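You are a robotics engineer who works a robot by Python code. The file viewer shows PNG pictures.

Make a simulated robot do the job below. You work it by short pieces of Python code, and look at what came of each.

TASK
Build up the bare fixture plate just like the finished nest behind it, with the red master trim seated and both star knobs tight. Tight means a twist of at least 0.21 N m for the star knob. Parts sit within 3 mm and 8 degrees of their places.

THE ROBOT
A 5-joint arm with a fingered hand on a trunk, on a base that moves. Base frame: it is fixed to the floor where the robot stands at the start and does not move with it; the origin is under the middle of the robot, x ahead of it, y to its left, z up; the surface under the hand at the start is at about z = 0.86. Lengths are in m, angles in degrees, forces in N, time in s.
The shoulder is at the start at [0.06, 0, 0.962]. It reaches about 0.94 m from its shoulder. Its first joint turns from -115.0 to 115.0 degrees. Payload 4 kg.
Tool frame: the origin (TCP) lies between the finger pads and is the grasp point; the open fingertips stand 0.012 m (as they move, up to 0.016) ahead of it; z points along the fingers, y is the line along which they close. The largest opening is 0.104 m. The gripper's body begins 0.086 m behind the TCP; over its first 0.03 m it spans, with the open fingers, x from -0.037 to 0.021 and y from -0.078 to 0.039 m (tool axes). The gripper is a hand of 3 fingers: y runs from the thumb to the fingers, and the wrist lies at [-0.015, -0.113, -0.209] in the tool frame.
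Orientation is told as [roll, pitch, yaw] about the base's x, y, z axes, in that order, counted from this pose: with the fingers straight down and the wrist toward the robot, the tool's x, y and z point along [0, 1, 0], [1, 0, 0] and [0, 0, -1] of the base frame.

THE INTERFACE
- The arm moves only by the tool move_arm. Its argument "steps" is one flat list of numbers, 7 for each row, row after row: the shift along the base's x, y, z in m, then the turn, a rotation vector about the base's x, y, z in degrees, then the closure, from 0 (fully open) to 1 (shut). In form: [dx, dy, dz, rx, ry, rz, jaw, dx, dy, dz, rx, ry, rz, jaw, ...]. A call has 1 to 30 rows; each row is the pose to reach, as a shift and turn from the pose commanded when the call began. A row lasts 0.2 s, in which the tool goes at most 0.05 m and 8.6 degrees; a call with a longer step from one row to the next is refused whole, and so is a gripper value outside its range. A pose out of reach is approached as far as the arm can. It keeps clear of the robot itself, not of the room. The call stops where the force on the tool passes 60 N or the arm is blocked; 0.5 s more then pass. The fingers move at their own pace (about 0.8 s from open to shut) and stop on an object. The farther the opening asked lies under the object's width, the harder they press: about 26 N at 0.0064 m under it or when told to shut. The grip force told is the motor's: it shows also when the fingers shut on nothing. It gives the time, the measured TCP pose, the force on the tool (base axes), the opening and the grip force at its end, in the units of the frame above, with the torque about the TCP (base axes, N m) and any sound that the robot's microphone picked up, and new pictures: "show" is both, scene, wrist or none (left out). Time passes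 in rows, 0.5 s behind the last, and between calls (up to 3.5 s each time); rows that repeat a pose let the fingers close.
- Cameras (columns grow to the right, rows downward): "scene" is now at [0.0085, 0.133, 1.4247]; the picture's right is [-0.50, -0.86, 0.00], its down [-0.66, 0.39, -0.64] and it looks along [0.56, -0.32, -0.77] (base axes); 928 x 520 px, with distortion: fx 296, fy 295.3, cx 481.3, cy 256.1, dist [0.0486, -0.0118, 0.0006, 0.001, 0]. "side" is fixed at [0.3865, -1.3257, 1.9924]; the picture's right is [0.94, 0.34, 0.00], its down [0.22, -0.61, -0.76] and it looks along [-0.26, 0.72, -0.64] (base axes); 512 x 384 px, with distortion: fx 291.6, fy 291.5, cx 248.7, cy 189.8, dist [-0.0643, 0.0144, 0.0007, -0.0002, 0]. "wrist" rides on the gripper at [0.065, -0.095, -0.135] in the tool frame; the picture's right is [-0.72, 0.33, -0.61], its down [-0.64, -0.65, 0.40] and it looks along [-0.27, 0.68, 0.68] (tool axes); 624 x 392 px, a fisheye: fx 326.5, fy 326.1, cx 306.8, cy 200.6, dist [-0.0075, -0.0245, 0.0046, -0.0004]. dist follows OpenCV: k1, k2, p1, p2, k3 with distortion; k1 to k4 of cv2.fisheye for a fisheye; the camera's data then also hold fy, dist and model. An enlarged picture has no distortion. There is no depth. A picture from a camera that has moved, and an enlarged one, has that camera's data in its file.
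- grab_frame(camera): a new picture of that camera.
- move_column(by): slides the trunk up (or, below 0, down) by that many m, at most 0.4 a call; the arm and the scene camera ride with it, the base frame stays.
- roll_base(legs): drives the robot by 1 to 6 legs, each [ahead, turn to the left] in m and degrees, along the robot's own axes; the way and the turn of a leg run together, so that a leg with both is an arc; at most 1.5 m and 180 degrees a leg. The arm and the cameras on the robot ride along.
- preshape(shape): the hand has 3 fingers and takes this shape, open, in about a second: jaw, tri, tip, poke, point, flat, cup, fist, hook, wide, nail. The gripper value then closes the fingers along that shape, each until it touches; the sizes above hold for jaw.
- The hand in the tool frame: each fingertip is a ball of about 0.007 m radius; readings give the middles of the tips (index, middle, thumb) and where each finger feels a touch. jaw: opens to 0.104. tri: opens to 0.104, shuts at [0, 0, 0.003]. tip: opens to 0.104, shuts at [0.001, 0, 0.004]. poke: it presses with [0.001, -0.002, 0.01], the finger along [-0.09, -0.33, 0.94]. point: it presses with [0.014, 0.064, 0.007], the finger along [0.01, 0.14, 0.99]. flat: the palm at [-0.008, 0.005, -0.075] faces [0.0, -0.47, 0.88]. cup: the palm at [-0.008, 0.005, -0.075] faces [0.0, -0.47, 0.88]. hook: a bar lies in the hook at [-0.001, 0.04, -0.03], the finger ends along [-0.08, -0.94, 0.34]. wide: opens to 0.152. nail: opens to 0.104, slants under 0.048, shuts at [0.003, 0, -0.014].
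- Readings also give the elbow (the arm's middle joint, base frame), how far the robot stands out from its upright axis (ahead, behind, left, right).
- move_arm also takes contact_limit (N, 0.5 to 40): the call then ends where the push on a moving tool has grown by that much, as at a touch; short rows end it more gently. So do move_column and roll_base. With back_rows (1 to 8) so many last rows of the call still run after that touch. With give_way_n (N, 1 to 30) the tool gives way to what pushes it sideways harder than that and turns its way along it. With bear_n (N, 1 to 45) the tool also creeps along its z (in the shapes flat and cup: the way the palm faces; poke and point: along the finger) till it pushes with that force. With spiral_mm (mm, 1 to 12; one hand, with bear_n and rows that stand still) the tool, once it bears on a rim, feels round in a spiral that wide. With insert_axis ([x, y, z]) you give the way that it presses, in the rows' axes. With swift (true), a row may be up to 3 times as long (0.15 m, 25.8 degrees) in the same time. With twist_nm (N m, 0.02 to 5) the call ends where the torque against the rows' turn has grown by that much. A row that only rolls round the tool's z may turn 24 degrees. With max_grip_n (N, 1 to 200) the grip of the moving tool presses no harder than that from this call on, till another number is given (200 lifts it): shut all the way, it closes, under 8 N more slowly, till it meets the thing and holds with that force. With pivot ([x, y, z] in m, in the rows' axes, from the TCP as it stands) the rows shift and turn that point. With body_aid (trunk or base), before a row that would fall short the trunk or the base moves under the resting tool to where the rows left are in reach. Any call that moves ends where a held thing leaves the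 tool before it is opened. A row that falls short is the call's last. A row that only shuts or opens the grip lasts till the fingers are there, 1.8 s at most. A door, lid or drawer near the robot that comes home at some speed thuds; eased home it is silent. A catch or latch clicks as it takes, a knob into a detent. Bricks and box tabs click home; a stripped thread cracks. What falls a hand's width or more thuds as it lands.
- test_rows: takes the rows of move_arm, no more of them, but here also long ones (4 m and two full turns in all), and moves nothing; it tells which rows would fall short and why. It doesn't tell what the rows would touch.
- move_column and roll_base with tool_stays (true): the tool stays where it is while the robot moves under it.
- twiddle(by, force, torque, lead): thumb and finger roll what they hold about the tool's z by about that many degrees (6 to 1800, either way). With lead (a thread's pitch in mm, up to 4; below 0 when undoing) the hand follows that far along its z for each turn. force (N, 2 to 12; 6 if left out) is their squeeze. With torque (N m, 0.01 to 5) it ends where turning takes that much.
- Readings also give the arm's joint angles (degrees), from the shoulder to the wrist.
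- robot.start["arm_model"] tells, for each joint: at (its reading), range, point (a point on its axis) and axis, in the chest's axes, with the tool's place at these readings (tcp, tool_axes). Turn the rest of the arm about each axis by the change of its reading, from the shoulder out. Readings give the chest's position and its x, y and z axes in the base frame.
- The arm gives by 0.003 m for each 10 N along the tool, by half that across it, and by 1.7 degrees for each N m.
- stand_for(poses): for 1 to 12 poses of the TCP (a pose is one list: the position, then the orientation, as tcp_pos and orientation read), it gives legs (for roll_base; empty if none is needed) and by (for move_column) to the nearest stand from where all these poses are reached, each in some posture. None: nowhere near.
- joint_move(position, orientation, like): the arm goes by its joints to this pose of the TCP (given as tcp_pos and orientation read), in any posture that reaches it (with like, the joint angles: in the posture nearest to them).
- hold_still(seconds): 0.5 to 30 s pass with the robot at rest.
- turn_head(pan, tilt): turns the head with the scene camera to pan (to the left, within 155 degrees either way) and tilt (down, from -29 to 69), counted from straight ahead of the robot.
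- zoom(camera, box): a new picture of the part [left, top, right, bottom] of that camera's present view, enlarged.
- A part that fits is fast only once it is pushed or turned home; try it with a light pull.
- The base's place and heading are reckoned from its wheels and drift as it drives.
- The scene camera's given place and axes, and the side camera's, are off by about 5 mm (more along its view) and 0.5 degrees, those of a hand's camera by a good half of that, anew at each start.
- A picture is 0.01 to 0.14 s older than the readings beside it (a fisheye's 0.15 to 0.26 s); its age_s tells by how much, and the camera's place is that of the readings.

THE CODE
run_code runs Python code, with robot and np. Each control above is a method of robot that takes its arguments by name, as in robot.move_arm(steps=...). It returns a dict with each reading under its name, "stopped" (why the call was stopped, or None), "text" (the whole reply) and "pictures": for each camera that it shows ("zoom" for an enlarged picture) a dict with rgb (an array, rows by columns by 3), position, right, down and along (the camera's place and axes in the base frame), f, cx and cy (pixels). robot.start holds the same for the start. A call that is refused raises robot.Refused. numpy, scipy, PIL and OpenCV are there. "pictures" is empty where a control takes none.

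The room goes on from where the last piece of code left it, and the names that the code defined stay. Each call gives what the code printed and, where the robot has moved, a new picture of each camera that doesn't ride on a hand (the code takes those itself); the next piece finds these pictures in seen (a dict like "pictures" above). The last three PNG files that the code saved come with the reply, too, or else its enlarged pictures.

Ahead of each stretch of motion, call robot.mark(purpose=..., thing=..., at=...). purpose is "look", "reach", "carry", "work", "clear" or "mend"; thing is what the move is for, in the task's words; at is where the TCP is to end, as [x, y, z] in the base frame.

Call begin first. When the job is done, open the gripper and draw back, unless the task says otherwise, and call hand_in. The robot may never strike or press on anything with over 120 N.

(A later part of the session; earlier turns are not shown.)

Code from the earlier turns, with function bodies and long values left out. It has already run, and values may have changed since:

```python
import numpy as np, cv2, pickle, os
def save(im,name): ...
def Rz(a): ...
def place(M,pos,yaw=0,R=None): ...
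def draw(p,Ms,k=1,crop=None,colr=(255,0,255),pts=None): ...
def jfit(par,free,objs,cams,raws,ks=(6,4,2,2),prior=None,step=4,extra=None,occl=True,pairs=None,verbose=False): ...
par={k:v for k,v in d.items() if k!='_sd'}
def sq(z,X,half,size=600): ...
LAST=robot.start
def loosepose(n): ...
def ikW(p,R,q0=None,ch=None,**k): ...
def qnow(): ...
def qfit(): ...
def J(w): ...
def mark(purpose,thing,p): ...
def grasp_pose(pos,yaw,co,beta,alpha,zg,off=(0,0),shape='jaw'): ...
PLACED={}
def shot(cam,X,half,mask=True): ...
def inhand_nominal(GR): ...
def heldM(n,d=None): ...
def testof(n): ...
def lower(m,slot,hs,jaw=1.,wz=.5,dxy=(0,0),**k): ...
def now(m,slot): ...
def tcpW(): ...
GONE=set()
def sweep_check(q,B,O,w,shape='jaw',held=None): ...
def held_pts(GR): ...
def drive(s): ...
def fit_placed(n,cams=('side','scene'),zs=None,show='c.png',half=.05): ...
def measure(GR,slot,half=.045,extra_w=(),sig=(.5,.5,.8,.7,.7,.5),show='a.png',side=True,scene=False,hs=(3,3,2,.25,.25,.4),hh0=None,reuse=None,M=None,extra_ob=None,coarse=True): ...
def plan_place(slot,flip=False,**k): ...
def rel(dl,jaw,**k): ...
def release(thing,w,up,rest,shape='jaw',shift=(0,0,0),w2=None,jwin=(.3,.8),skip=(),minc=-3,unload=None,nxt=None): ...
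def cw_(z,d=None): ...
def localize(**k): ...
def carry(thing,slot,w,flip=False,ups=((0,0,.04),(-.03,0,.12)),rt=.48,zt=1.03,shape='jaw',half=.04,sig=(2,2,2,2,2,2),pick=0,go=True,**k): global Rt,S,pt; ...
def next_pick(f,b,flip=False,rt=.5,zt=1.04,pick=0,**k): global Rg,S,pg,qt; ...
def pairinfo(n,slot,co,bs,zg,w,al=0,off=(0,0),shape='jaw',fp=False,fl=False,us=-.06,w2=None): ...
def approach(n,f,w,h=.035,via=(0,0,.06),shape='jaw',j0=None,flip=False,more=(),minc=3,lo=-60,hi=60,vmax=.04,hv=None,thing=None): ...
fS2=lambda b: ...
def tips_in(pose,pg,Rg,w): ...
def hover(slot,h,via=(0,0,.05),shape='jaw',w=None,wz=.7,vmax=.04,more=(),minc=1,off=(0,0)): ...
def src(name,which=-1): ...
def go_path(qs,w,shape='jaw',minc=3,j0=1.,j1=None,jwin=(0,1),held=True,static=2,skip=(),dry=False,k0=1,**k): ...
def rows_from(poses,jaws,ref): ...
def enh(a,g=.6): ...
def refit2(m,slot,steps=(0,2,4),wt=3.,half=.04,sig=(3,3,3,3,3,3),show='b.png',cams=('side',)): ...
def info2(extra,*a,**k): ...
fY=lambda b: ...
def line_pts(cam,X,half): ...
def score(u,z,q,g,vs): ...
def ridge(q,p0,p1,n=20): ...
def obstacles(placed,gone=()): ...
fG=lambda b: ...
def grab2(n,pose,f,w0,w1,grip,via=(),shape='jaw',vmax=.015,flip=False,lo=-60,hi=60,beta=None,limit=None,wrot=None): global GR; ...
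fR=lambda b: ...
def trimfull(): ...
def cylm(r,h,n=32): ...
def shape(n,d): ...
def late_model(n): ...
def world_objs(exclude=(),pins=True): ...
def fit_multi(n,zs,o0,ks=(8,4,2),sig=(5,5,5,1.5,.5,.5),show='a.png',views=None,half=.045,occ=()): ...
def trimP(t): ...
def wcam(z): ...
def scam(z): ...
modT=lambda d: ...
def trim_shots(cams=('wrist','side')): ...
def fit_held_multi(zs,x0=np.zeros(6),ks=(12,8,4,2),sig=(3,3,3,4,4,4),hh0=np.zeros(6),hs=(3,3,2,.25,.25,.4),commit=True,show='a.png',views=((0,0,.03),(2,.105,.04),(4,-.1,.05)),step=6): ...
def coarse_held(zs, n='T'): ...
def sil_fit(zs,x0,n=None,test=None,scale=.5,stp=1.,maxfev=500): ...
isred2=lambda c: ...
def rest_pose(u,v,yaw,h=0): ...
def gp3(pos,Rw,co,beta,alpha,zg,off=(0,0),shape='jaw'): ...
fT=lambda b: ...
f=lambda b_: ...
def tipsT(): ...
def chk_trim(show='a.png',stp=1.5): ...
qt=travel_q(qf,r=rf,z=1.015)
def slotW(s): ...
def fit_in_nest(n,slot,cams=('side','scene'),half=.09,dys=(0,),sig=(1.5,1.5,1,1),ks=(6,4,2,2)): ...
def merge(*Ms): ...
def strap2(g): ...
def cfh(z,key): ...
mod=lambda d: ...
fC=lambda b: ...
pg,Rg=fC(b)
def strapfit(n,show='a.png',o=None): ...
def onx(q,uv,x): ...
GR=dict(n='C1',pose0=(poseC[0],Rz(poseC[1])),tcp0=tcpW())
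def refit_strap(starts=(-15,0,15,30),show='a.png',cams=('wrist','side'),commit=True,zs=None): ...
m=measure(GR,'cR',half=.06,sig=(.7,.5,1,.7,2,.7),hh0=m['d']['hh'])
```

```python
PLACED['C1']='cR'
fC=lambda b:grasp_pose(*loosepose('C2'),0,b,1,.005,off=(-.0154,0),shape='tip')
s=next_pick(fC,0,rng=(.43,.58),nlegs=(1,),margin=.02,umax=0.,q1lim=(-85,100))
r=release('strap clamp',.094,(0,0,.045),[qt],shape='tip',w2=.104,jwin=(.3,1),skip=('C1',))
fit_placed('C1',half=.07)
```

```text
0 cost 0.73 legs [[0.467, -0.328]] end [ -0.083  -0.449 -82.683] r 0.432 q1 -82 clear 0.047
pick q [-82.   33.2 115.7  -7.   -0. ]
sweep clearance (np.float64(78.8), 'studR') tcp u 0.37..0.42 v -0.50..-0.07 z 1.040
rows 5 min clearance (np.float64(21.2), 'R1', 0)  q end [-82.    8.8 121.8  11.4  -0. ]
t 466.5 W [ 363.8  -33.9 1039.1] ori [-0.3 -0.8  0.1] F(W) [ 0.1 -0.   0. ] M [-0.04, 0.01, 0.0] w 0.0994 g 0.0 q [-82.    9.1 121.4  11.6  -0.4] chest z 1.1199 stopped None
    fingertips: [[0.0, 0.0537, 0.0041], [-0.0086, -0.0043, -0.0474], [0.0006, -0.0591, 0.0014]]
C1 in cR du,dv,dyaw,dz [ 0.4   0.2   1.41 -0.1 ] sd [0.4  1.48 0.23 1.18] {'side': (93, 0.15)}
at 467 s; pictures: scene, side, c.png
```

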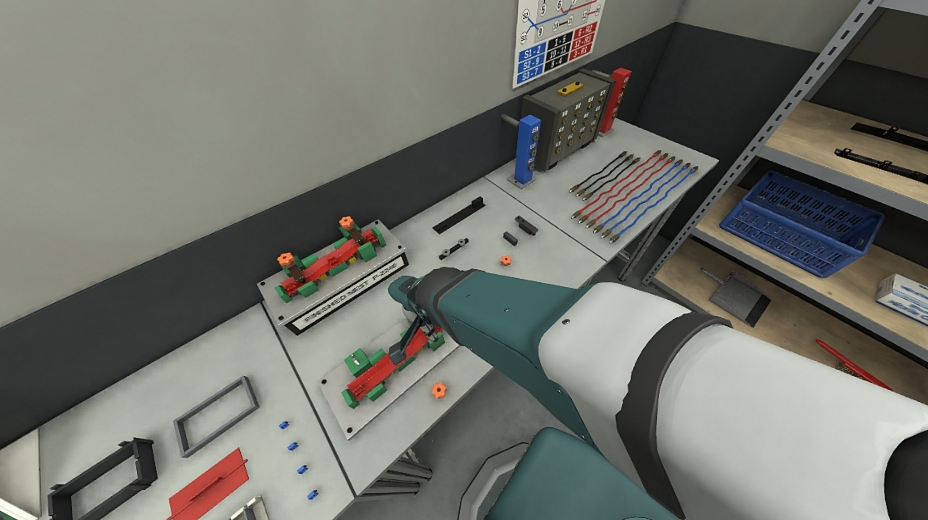

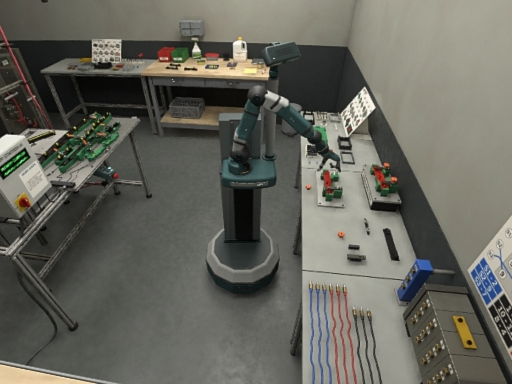

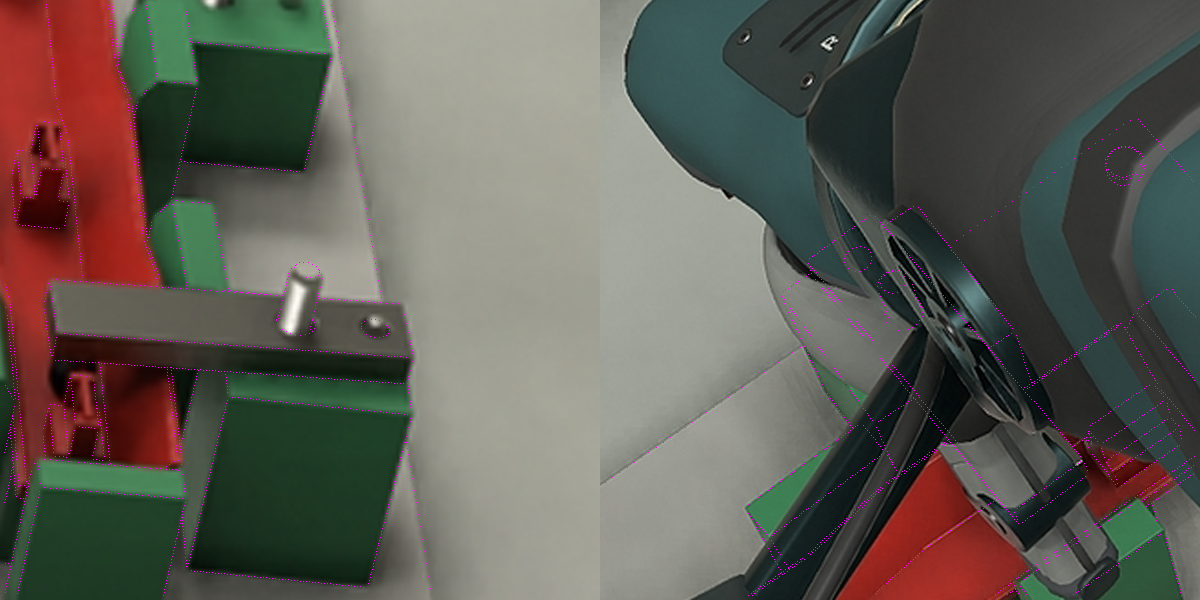

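```python
mark('reach','strap clamp',pg)
r=drive(s); localize()
r=approach('C2',fC,.104,h=.02,via=(0,0,.05),shape='tip',j0=0.)
poseC,dC=strapfit('C2')
```

```text
t 469.4 stopped None planned [ -0.083  -0.449 -82.683] odo [ -0.086  -0.448 -81.895]
base [ -0.08   -0.452 -81.994] odometry error [ 5.77 -3.47 -0.1 ] chamfer 1.01 n 2442 med 0.46
rows 6 min clearance (np.float64(17.3), 'C2', 5)  q end [-81.8  30.2 116.5  -4.7   0.3]
beta -0.2 q [-81.8  33.  116.4  -7.3   0.3] at grasp [(np.float64(19.6), 'table'), (np.float64(24.1), 'stands'), (np.float64(118.3), 'K2'), (np.float64(164.6), 'bar')]
t 471.0 W [ 474.4 -499.2  910.1] ori [ 0.1 -1.  -0.5] F(W) [-0.2 -0.2  0. ] M [0.0, 0.01, 0.0] w 0.0994 g 0.0 q [-82.1  30.3 116.5  -4.9   0.3] chest z 1.1203 stopped None
    fingertips: [[0.0, 0.0537, 0.0041], [-0.0086, -0.0043, -0.0474], [0.0006, -0.0591, 0.0014]]
[ 489.05 -499.68   -0.91   -0.04] hw [-0.52  1.27  1.35] {(0, 'C2'): (303, 0.18), (1, 'C2'): (139, 0.13)}
tips in strap frame [[ 38.6   1.9  25.3]
 [-74.2   1.7  26.1]]
at 471 s; pictures: scene, side, b.png, a.png
```

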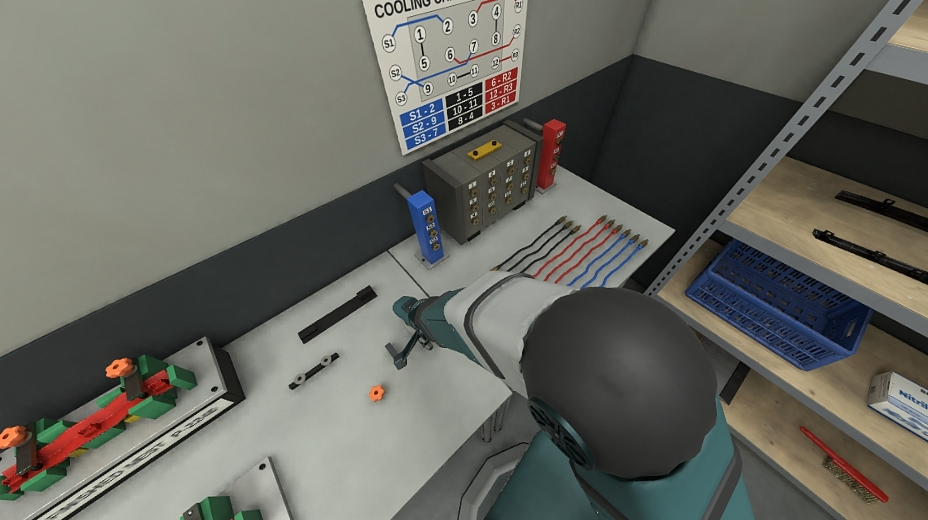

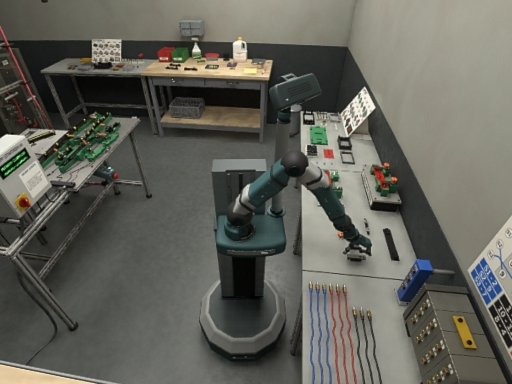

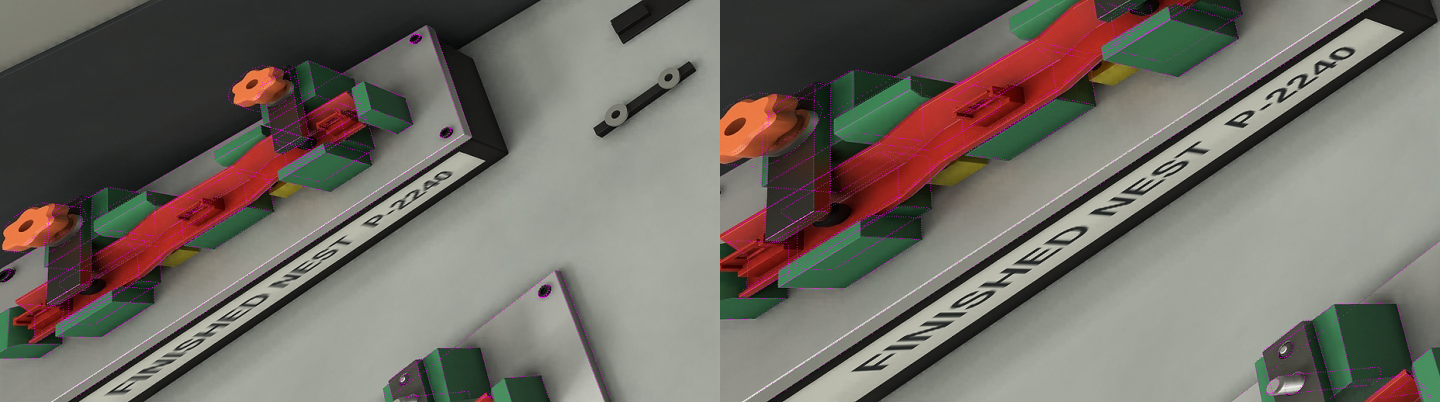

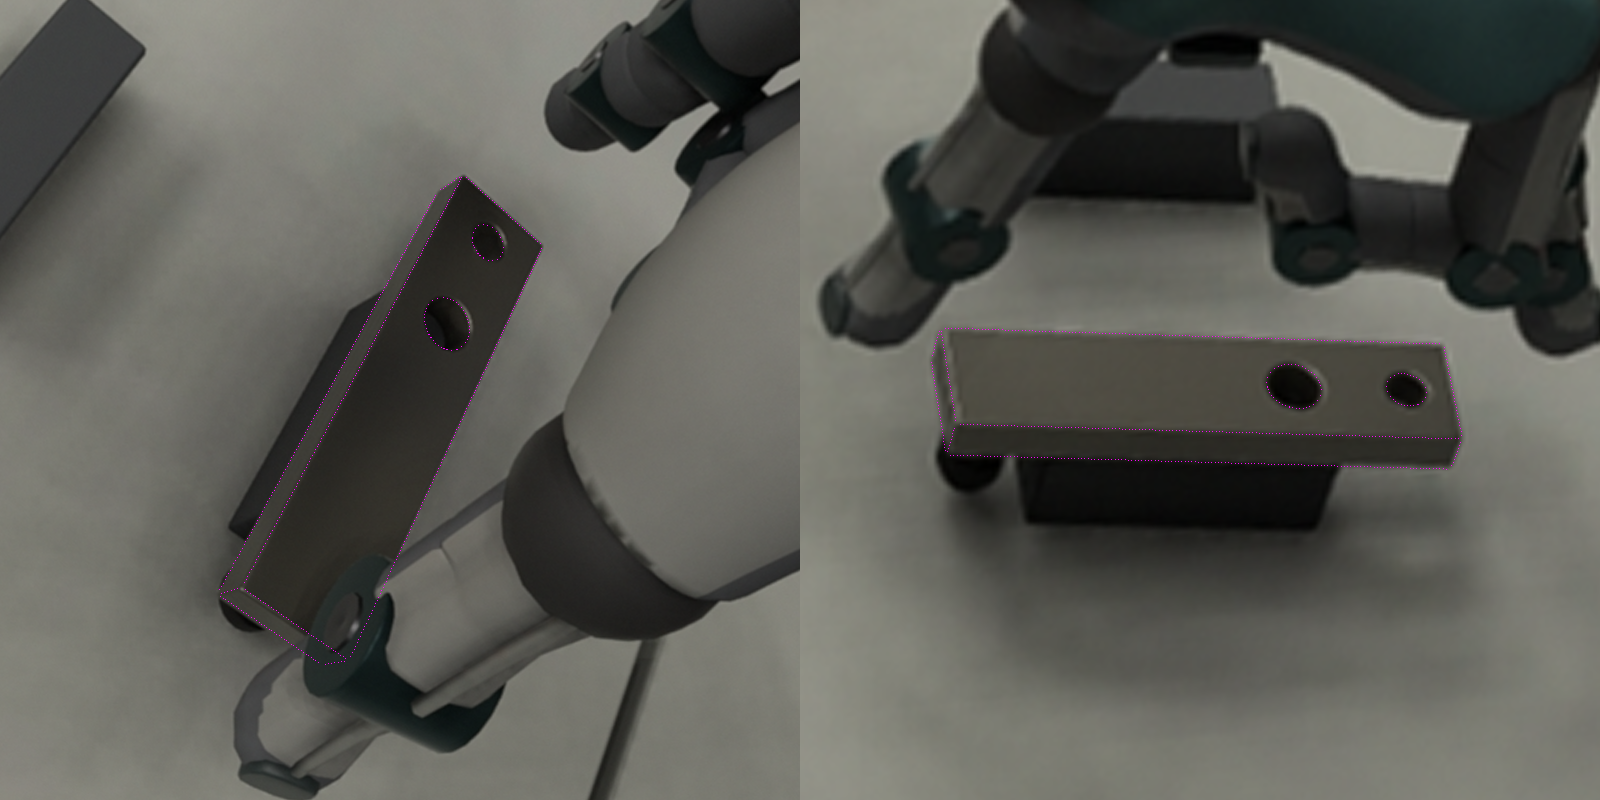

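```python
par['C2']=dC['o'][:3].copy()
r=rel([(.5,-.8,-4),(1,-2,-12),(1,-2.3,-17),(1,-2.3,-19.5),(1,-2.3,-19.5)],0.)
poseC,dC=strapfit('C2')
```

```text
t 472.4 W [ 474.4 -502.4  891. ] ori [ 0.1 -1.1 -0.6] F(W) [-0.1 -0.3 -0.5] M [-0.03, 0.0, 0.0] w 0.0994 g 0.0 q [-81.8  33.  116.5  -7.6   0. ] chest z 1.1203 stopped None
    fingertips: [[0.0, 0.0537, 0.0041], [-0.0086, -0.0043, -0.0474], [0.0006, -0.0591, 0.0014]]
[ 487.22 -499.57   -0.74   -0.03] hw [-0.05  1.6   0.71] {(0, 'C2'): (286, 0.3), (1, 'C2'): (59, 0.13)}
tips in strap frame [[ 40.9  -1.3   5.7]
 [-71.9  -1.    6.2]]
at 472 s; pictures: scene, side, a.png
```

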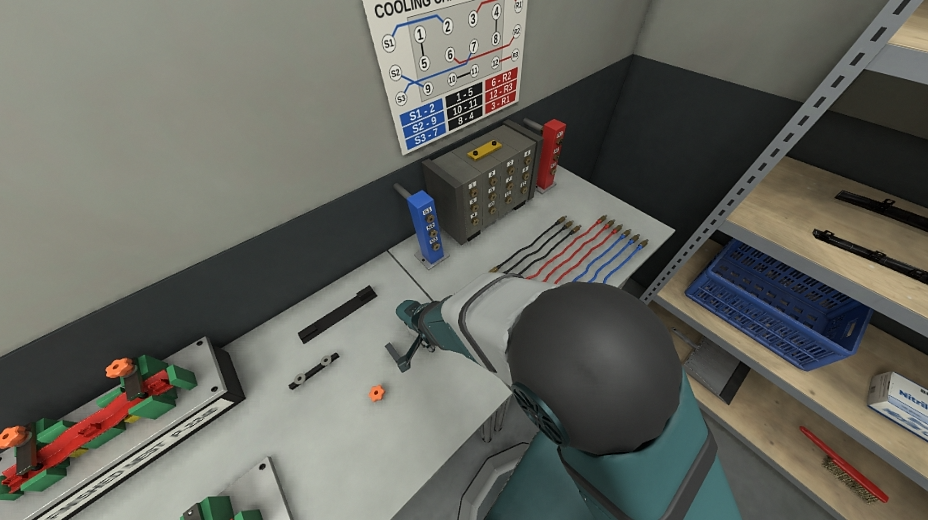

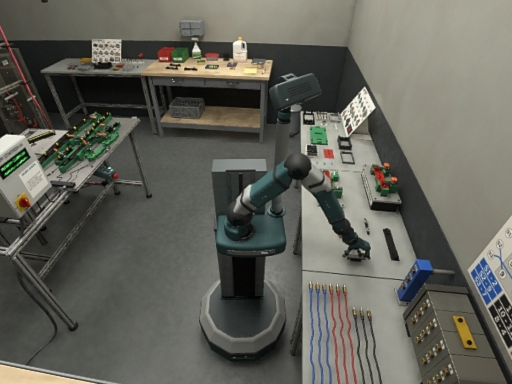

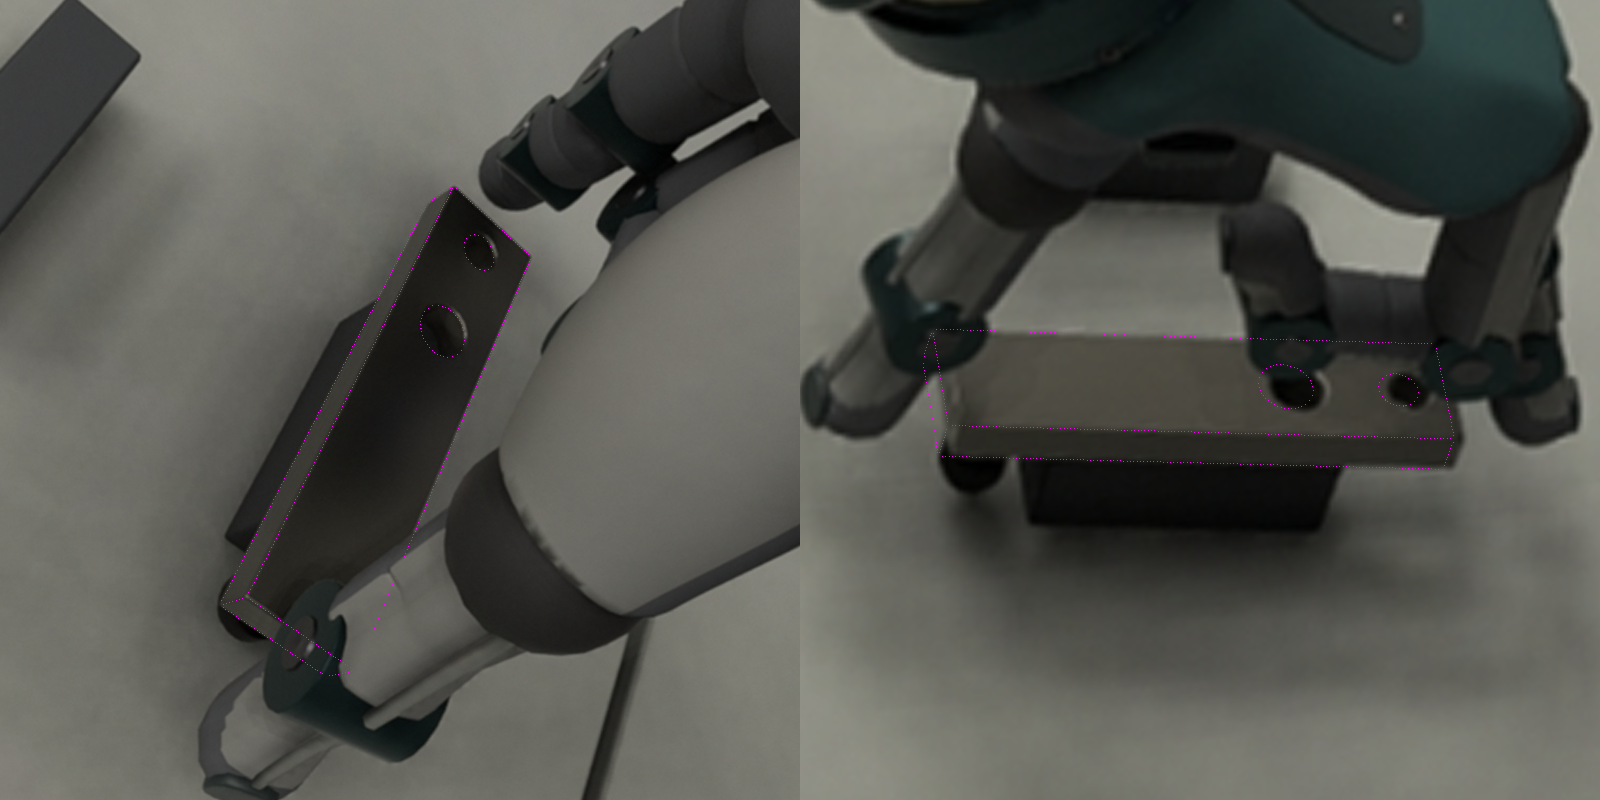

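```python
def handfit(n,h0=(0,1.3,1.),show='a.png',half=.065):
    pc,yc=loosepose(n); X=pc+Rz(yc)@heldM(n)[0][:8].mean(0); z=shot('wrist',X,half); M=place(heldM(n),pc,yc); best=None
    rr=cw_(z)['position']-X; rr/=np.linalg.norm(rr)
    for s in (-3,0,3):
        d,info=jfit({**par,'hw':np.array(h0)+rr*s},['hw'],{n:(lambda d:M,testof(n))},[cfh(z,'hw')],[z],ks=(12,8,4,2),prior=lambda d:(d['hw']-h0)*.2)
        k,e=info[(0,n)]; print(s,d['hw'].round(2),info)
        if best is None or k/(e+.15)>best[0]: best=(k/(e+.15),d)
    d=best[1]; pose=(pc-d['hw']/1e3,yc); p,R=tcpW(); T=np.array(LAST['fingertips'])[[0,2]]
    print('tips',((p+T@R.T-pose[0])@Rz(yc)*1e3).round(1),'tcp',((p-pose[0])@Rz(yc)*1e3).round(1))
    save(draw(sq(cfh(z,'hw')(d),X,half*.85,900),[M]),show); return pose,d
poseC,dC=handfit('C2')
```

```text
-3 [1.2  1.74 1.32] {(0, 'C2'): (286, 0.19)}
0 [1.2  1.74 1.32] {(0, 'C2'): (286, 0.19)}
3 [1.2  1.74 1.32] {(0, 'C2'): (286, 0.19)}
tips [[ 40.3  -0.9   6.2]
 [-72.5  -1.    6.8]] tcp [-13.5  -1.2   9.3]
at 472 s; pictures: a.png
```

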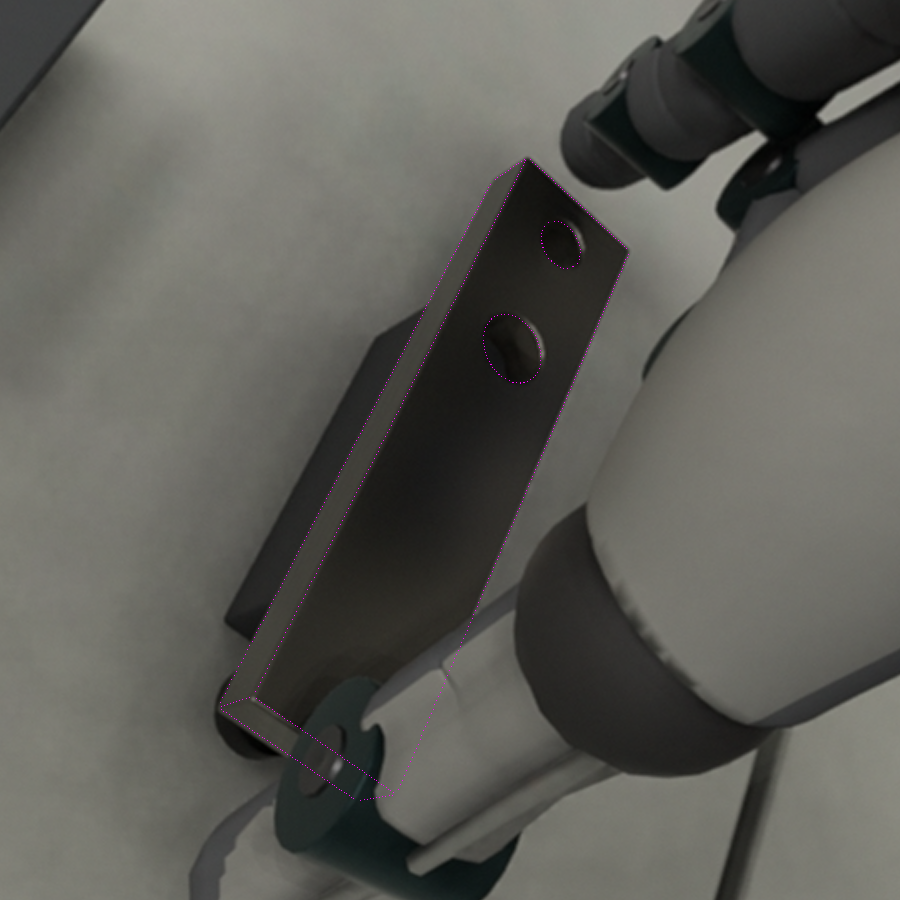

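```python
r=rel([(-.6,.2,-1.2,J(.099)),(-1.,.2,-1.9,J(.095)),(-1.,.2,-1.9,1.),(-1.,.2,-1.9,1.)],1.,max_grip_n=10)
poseC,dC=strapfit('C2')
GR=dict(n='C2',pose0=(poseC[0],Rz(poseC[1])),tcp0=tcpW()); GR['t'],GR['R']=inhand_nominal(GR); GONE.add('C2'); print(GR['t']*1e3)
```

```text
t 474.3 W [ 475.1 -502.4  888.1] ori [ 0.1 -1.  -0.4] F(W) [-0.2  0.8  0.1] M [-0.02, -0.03, 0.0] w 0.0804 g 9.9 q [-81.8  33.3 116.4  -7.8   0.1] chest z 1.1203 stopped None
    mean force: [0.0, -0.22, 0.08] | fingertips: [[0.0009, 0.0454, 0.0042], [-0.0076, -0.0041, -0.0539], [-0.0003, -0.0481, 0.0036]] | touch: [[0.0006, 0.0419, 0.0022], -, [0.0, -0.0433, 0.0028]]
[ 489.69 -499.32   -0.45    0.  ] hw [-1.76  2.09  1.96] {(0, 'C2'): (259, 0.2), (1, 'C2'): (41, 0.1)}
tips in strap frame [[ 29.1  -0.2   3.6]
 [-64.4  -1.4   2.6]]
[ 1.0851 16.25    7.3247]
at 474 s; pictures: scene, side, a.png
```

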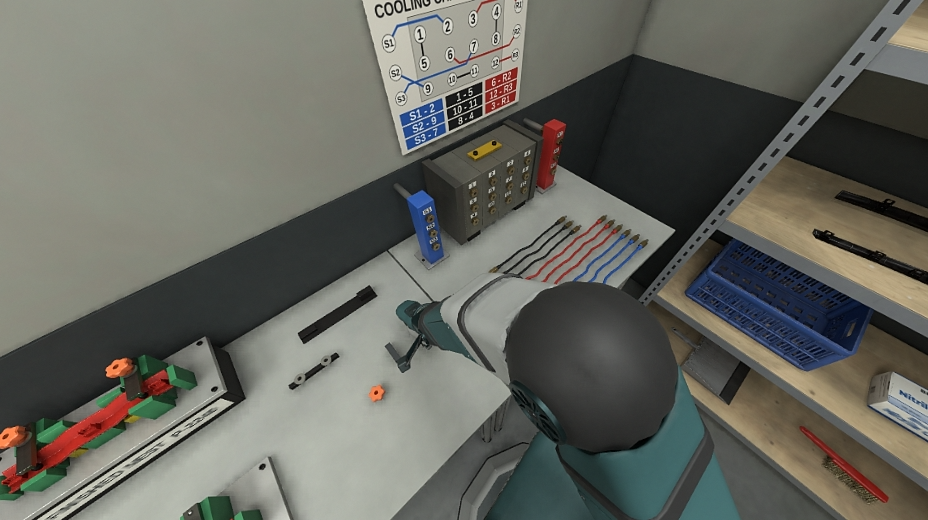

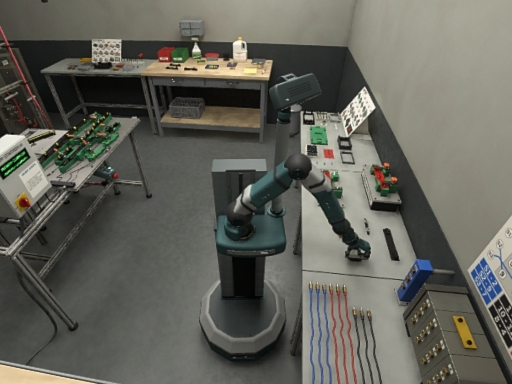

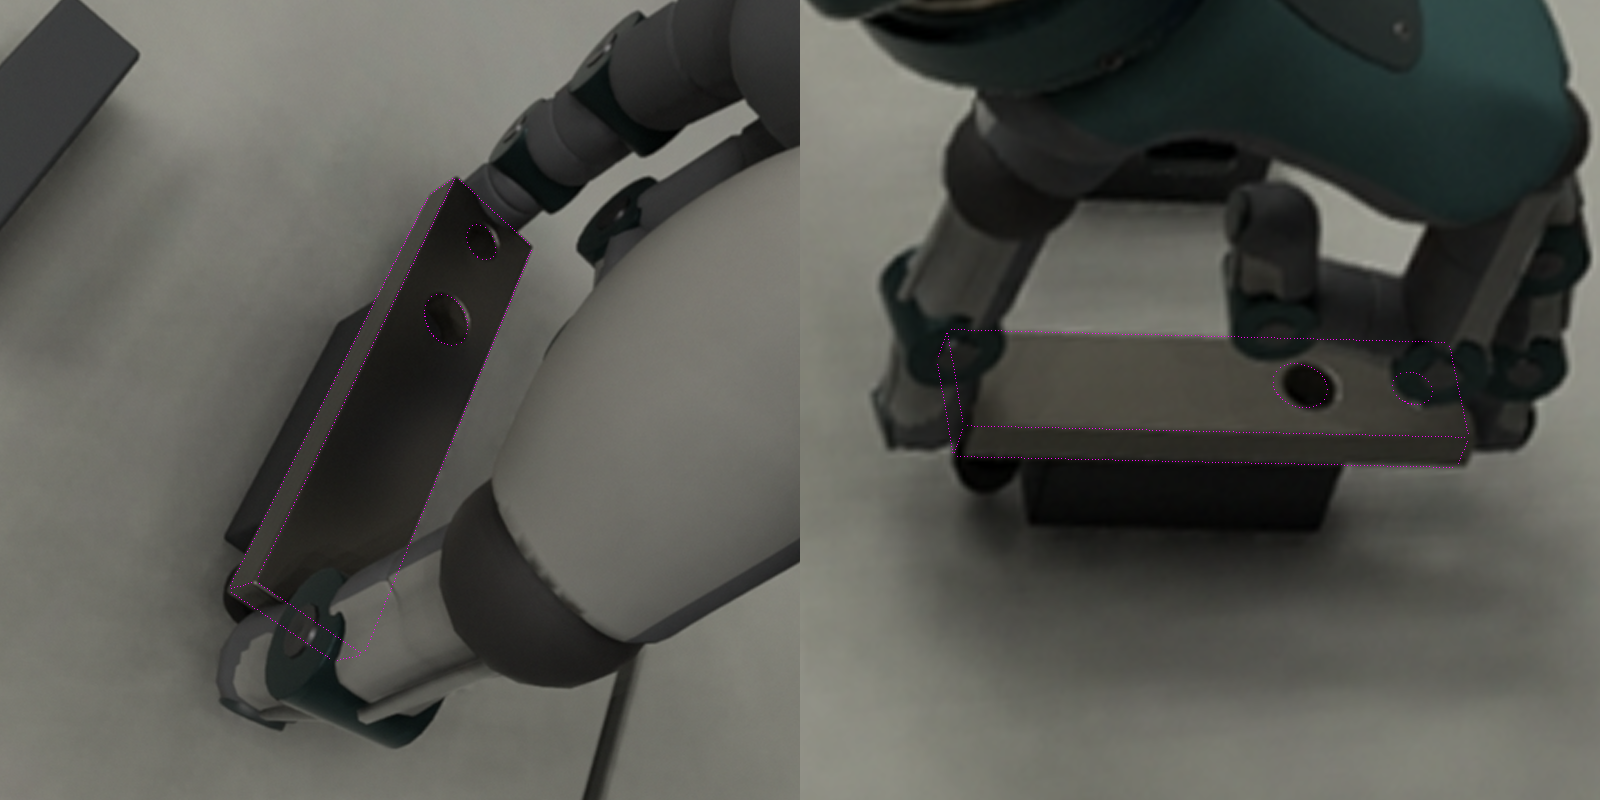

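```python
kw=dict(rng=(.38,.5),nlegs=(1,),margin=.02,umax=0.,q1lim=(-86,100))
carry('strap clamp','cL',.081,ups=((0,0,.035),(-.025,0,.11)),rt=.46,zt=1.03,shape='tip',half=.06,sig=(2,2,2,4,4,4),go=False,**kw)
GR['t'],GR['R']=inhand_nominal(GR)
d=refit_strap(starts=(0,),show='c.png')
assert abs(d['x'][3:]).max()<4 and abs(d['x'][:3]).max()<2
S,pt,Rt=plan_place('cL',**kw)
c=sweep_check(qfit(),S[0]['B'],obstacles(PLACED,GONE),.081,'tip',held=held_pts(GR)); assert c[0]>50
r=drive(S[0]); localize(); q,e,rr=ikW(pt,Rt,tool=GR['t'],q0=qnow()); print('at slot q',q.round(1),'pos err',round(e*1e3,1),'rot',rr.round(2))
```

```text
0 cost 0.92 legs [[-0.613, -0.281]] end [ -0.161   0.155 -82.535] r 0.448 q1 -82 clear 0.062
final q [-81.9  31.5 112.5  -2.    0.1]
sweep clearance (np.float64(81.4), 'studR') tcp u 0.31..0.38 v -0.46..0.11 z 1.030
rows 7 min clearance (np.float64(29.9), 'stands', 0)  q end [-81.9   4.  129.9   8.1   0.1]
t 476.4 W [ 386.3 -498.8 1029.7] ori [ 0.4 -0.9 -0.5] F(W) [-0.6 -0.6 -1.9] M [0.0, 0.0, 0.02] w 0.0804 g 10.1 q [-82.2   3.6 130.2   8.2   0.6] chest z 1.1203 stopped None
    fingertips: [[0.0009, 0.0454, 0.0042], [-0.0083, -0.0027, -0.0574], [-0.0003, -0.0481, 0.0036]] | touch: [[0.0011, 0.0425, 0.004], -, [0.0006, -0.0428, 0.0029]]
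in-hand change [  2.34  -0.43  -1.39   1.54 -20.15  -0.08] [0.13 0.22 0.35 0.24 0.12 0.05] {(0, 'C2'): (273, 0.21)}
NOT DRIVING
0 [-0.03 -0.17  0.19 -0.4  -0.82 -0.41] [0.61 2.47 2.03] {(0, 'C2'): (263, 0.29), (1, 'C2'): (52, 0.19)}
W pos [ 403.2 -495.4 1024.6] rot [-0.44 -0.3  -0.19]
tips in strap [[ 29.2  -0.4   3.5]
 [-64.3  -1.    3.1]]
0 cost 0.91 legs [[-0.606, -0.257]] end [ -0.16    0.148 -82.511] r 0.448 q1 -83 clear 0.062
sweep clearance (np.float64(82.0), 'studR') tcp u 0.31..0.38 v -0.46..0.10 z 1.030
t 479.7 stopped None planned [ -0.16    0.148 -82.511] odo [ -0.17    0.141 -80.223]
    ['touch: [[0.0002, 0.0436, 0.0021], -, [-0.0002, -0.0421, 0.0018]]']
base [ -0.171   0.148 -80.361] odometry error [-1.25  6.8  -0.14] chamfer 0.37 n 2194 med 0.3
at slot q [-80.6  32.5 110.4  -0.6   1.4] pos err 0.0 rot [-0.03 -0.   -0.02]
at 480 s; pictures: scene, side, a.png, c.png, b.png
```

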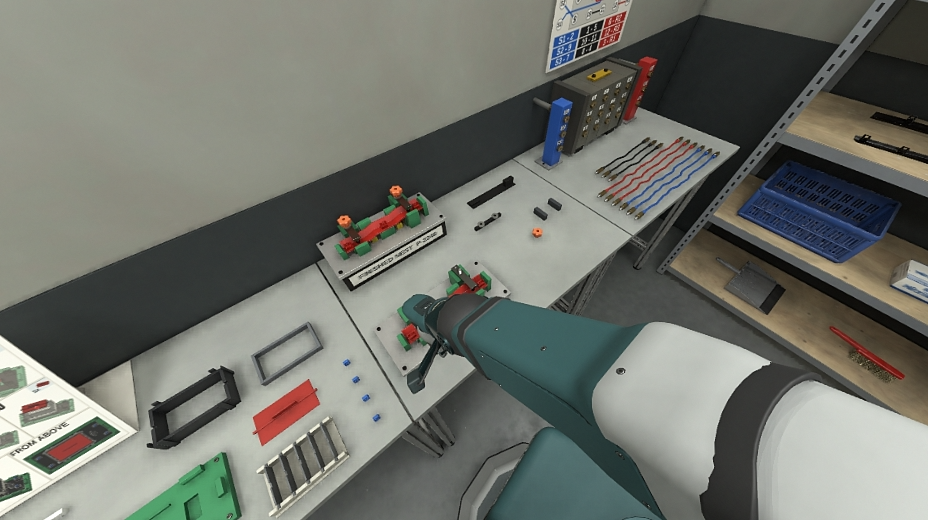

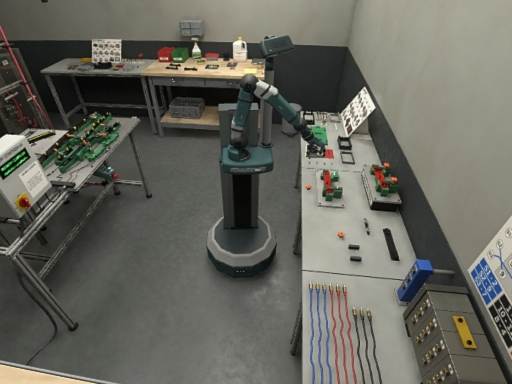

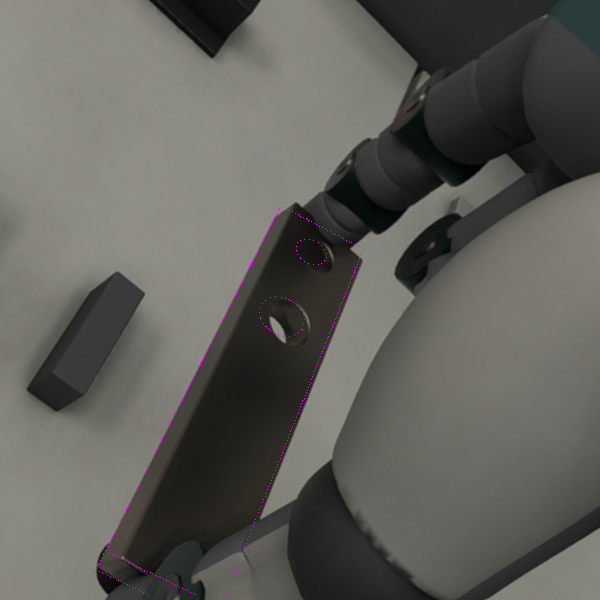

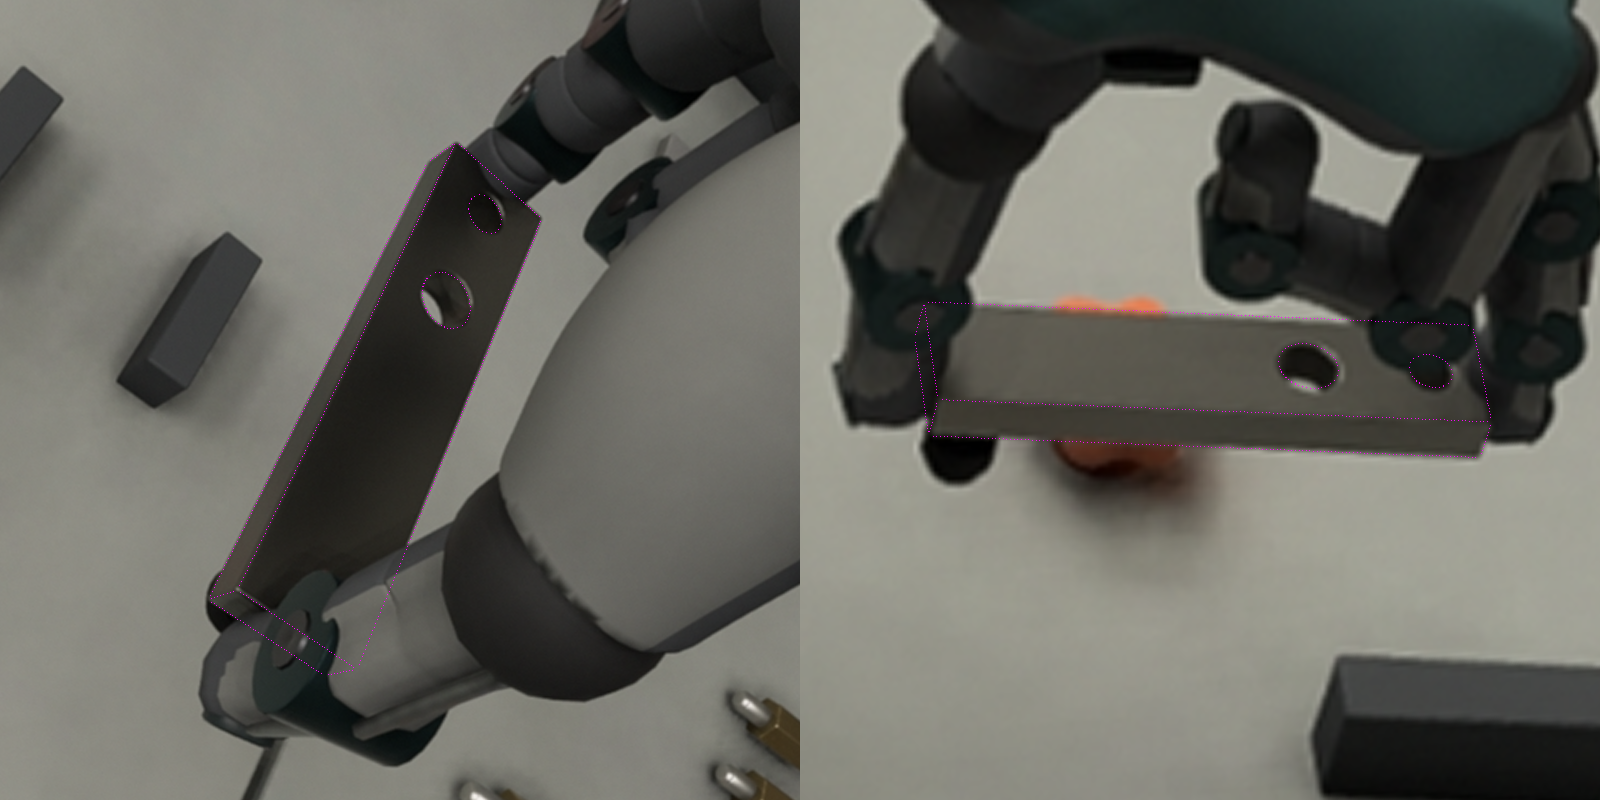

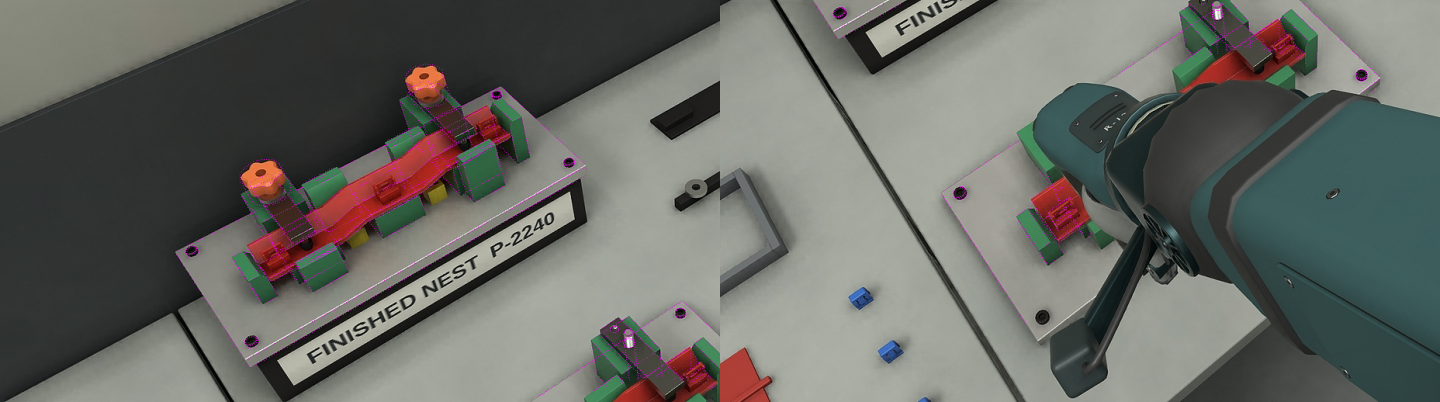

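```python
r=hover('cL',.030,via=(0,0,.035),shape='tip',w=.081,off=(0,-.0015))
m=measure(GR,'cL',half=.06,sig=(.7,.5,.8,.7,2,.5),hh0=(1,1.5,1,0,0,0))
```

```text
residual rot [-0.07  0.   -0.1 ]
rows 7 min clearance (np.float64(13.8), 'held-studL', 6)  q end [-80.5  28.9 110.2   3.3   1.3]
t 481.7 W [411.7 103.7 947. ] ori [ 0.8 -0.6 -0.9] F(W) [-0.3  0.5 -0.2] M [-0.02, -0.02, -0.01] w 0.0806 g 9.7 q [-80.8  28.7 110.6   3.1   1.3] chest z 1.1203 stopped None
    mean force: [-0.18, -0.06, -0.77] | fingertips: [[0.0001, 0.0463, 0.0036], [-0.0084, -0.0032, -0.0588], [0.0005, -0.0471, 0.0028]] | touch: [[0.0, 0.0428, 0.0017], -, [0.0003, -0.0422, 0.0025]]
x [ 0.29 -0.4  -0.51  0.47 -0.07  0.49] hh [0.19 0.88 0.25 0.12 0.46 0.08] side [-0.04 -0.24] {'wrist': (4840, 0.65), 'wrist*': (588, 0.41), 'side': (1078, 0.33), 'side*': (67, 0.64)}
OFFSET from seat mm [-0.33 -0.32 29.21] rot [-0.06  0.95 -0.22]
at 482 s; pictures: scene, side, a.png
```

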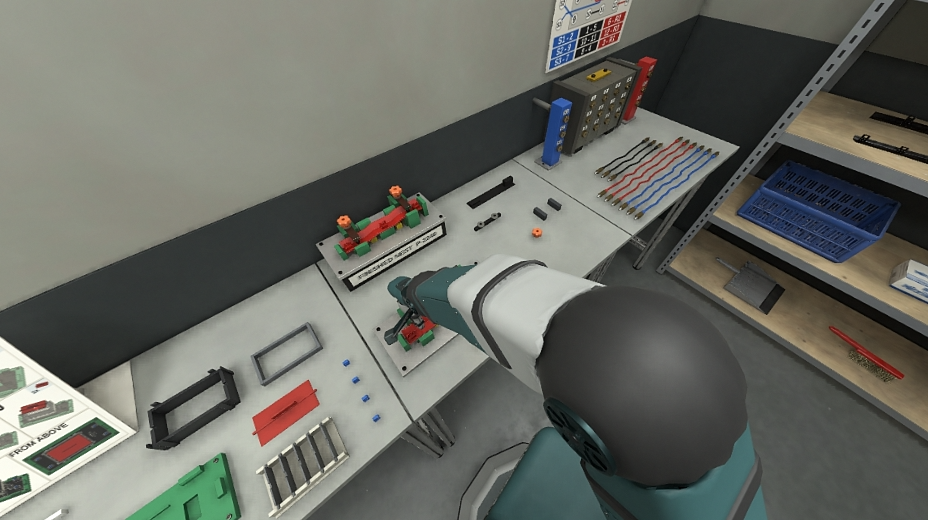

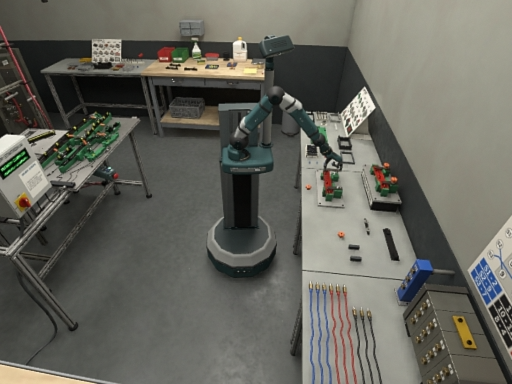

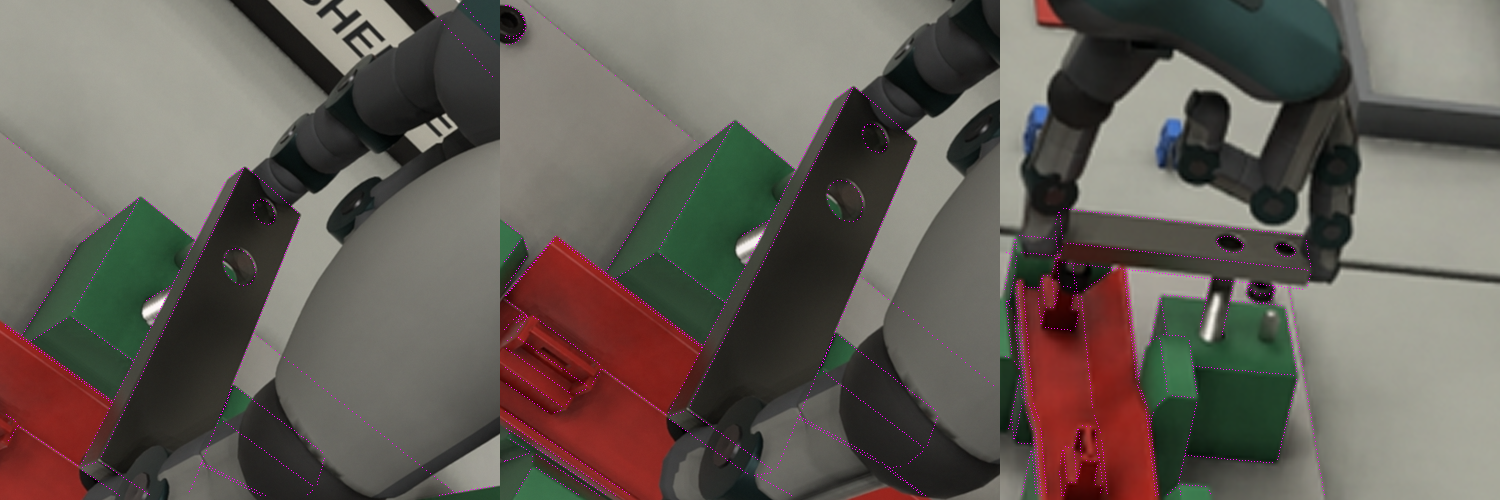

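```python
r=rel([(.2,.3,-z) for z in (3,6,9,13,17,20,23,26,27.5)],1.,contact_limit=3)
now(m,'cL')
m=measure(GR,'cL',half=.06,sig=(.7,.5,1,.7,2,.7),hh0=m['d']['hh'])
```

```text
t 483.8 W [411.4 104.7 920.3] ori [ 0.8 -0.6 -1. ] F(W) [-0.4 -0.2 -1.3] M [0.01, 0.0, -0.04] w 0.0807 g 9.4 q [-80.7  31.9 110.7  -0.3   1.2] chest z 1.1203 stopped None
    fingertips: [[0.0001, 0.0463, 0.0036], [-0.0084, -0.0032, -0.0588], [0.0003, -0.0476, 0.0032]] | touch: [[0.0003, 0.0425, 0.0038], -, [0.0005, -0.0427, 0.0005]]
by readings: offset [-0.64  0.69  2.52] rot [-0.02  0.98 -0.3 ]
x [-0.5   0.42  1.07 -0.33 -2.92  0.1 ] hh [1.85 0.72 2.43 0.03 0.08 0.18] side [-0.09 -0.26] {'wrist': (4997, 0.64), 'wrist*': (553, 0.24), 'side': (1047, 0.31), 'side*': (65, 0.43)}
OFFSET from seat mm [ 1.52 -0.33  3.76] rot [-3.03  0.31 -0.35]
at 484 s; pictures: scene, side, a.png
```

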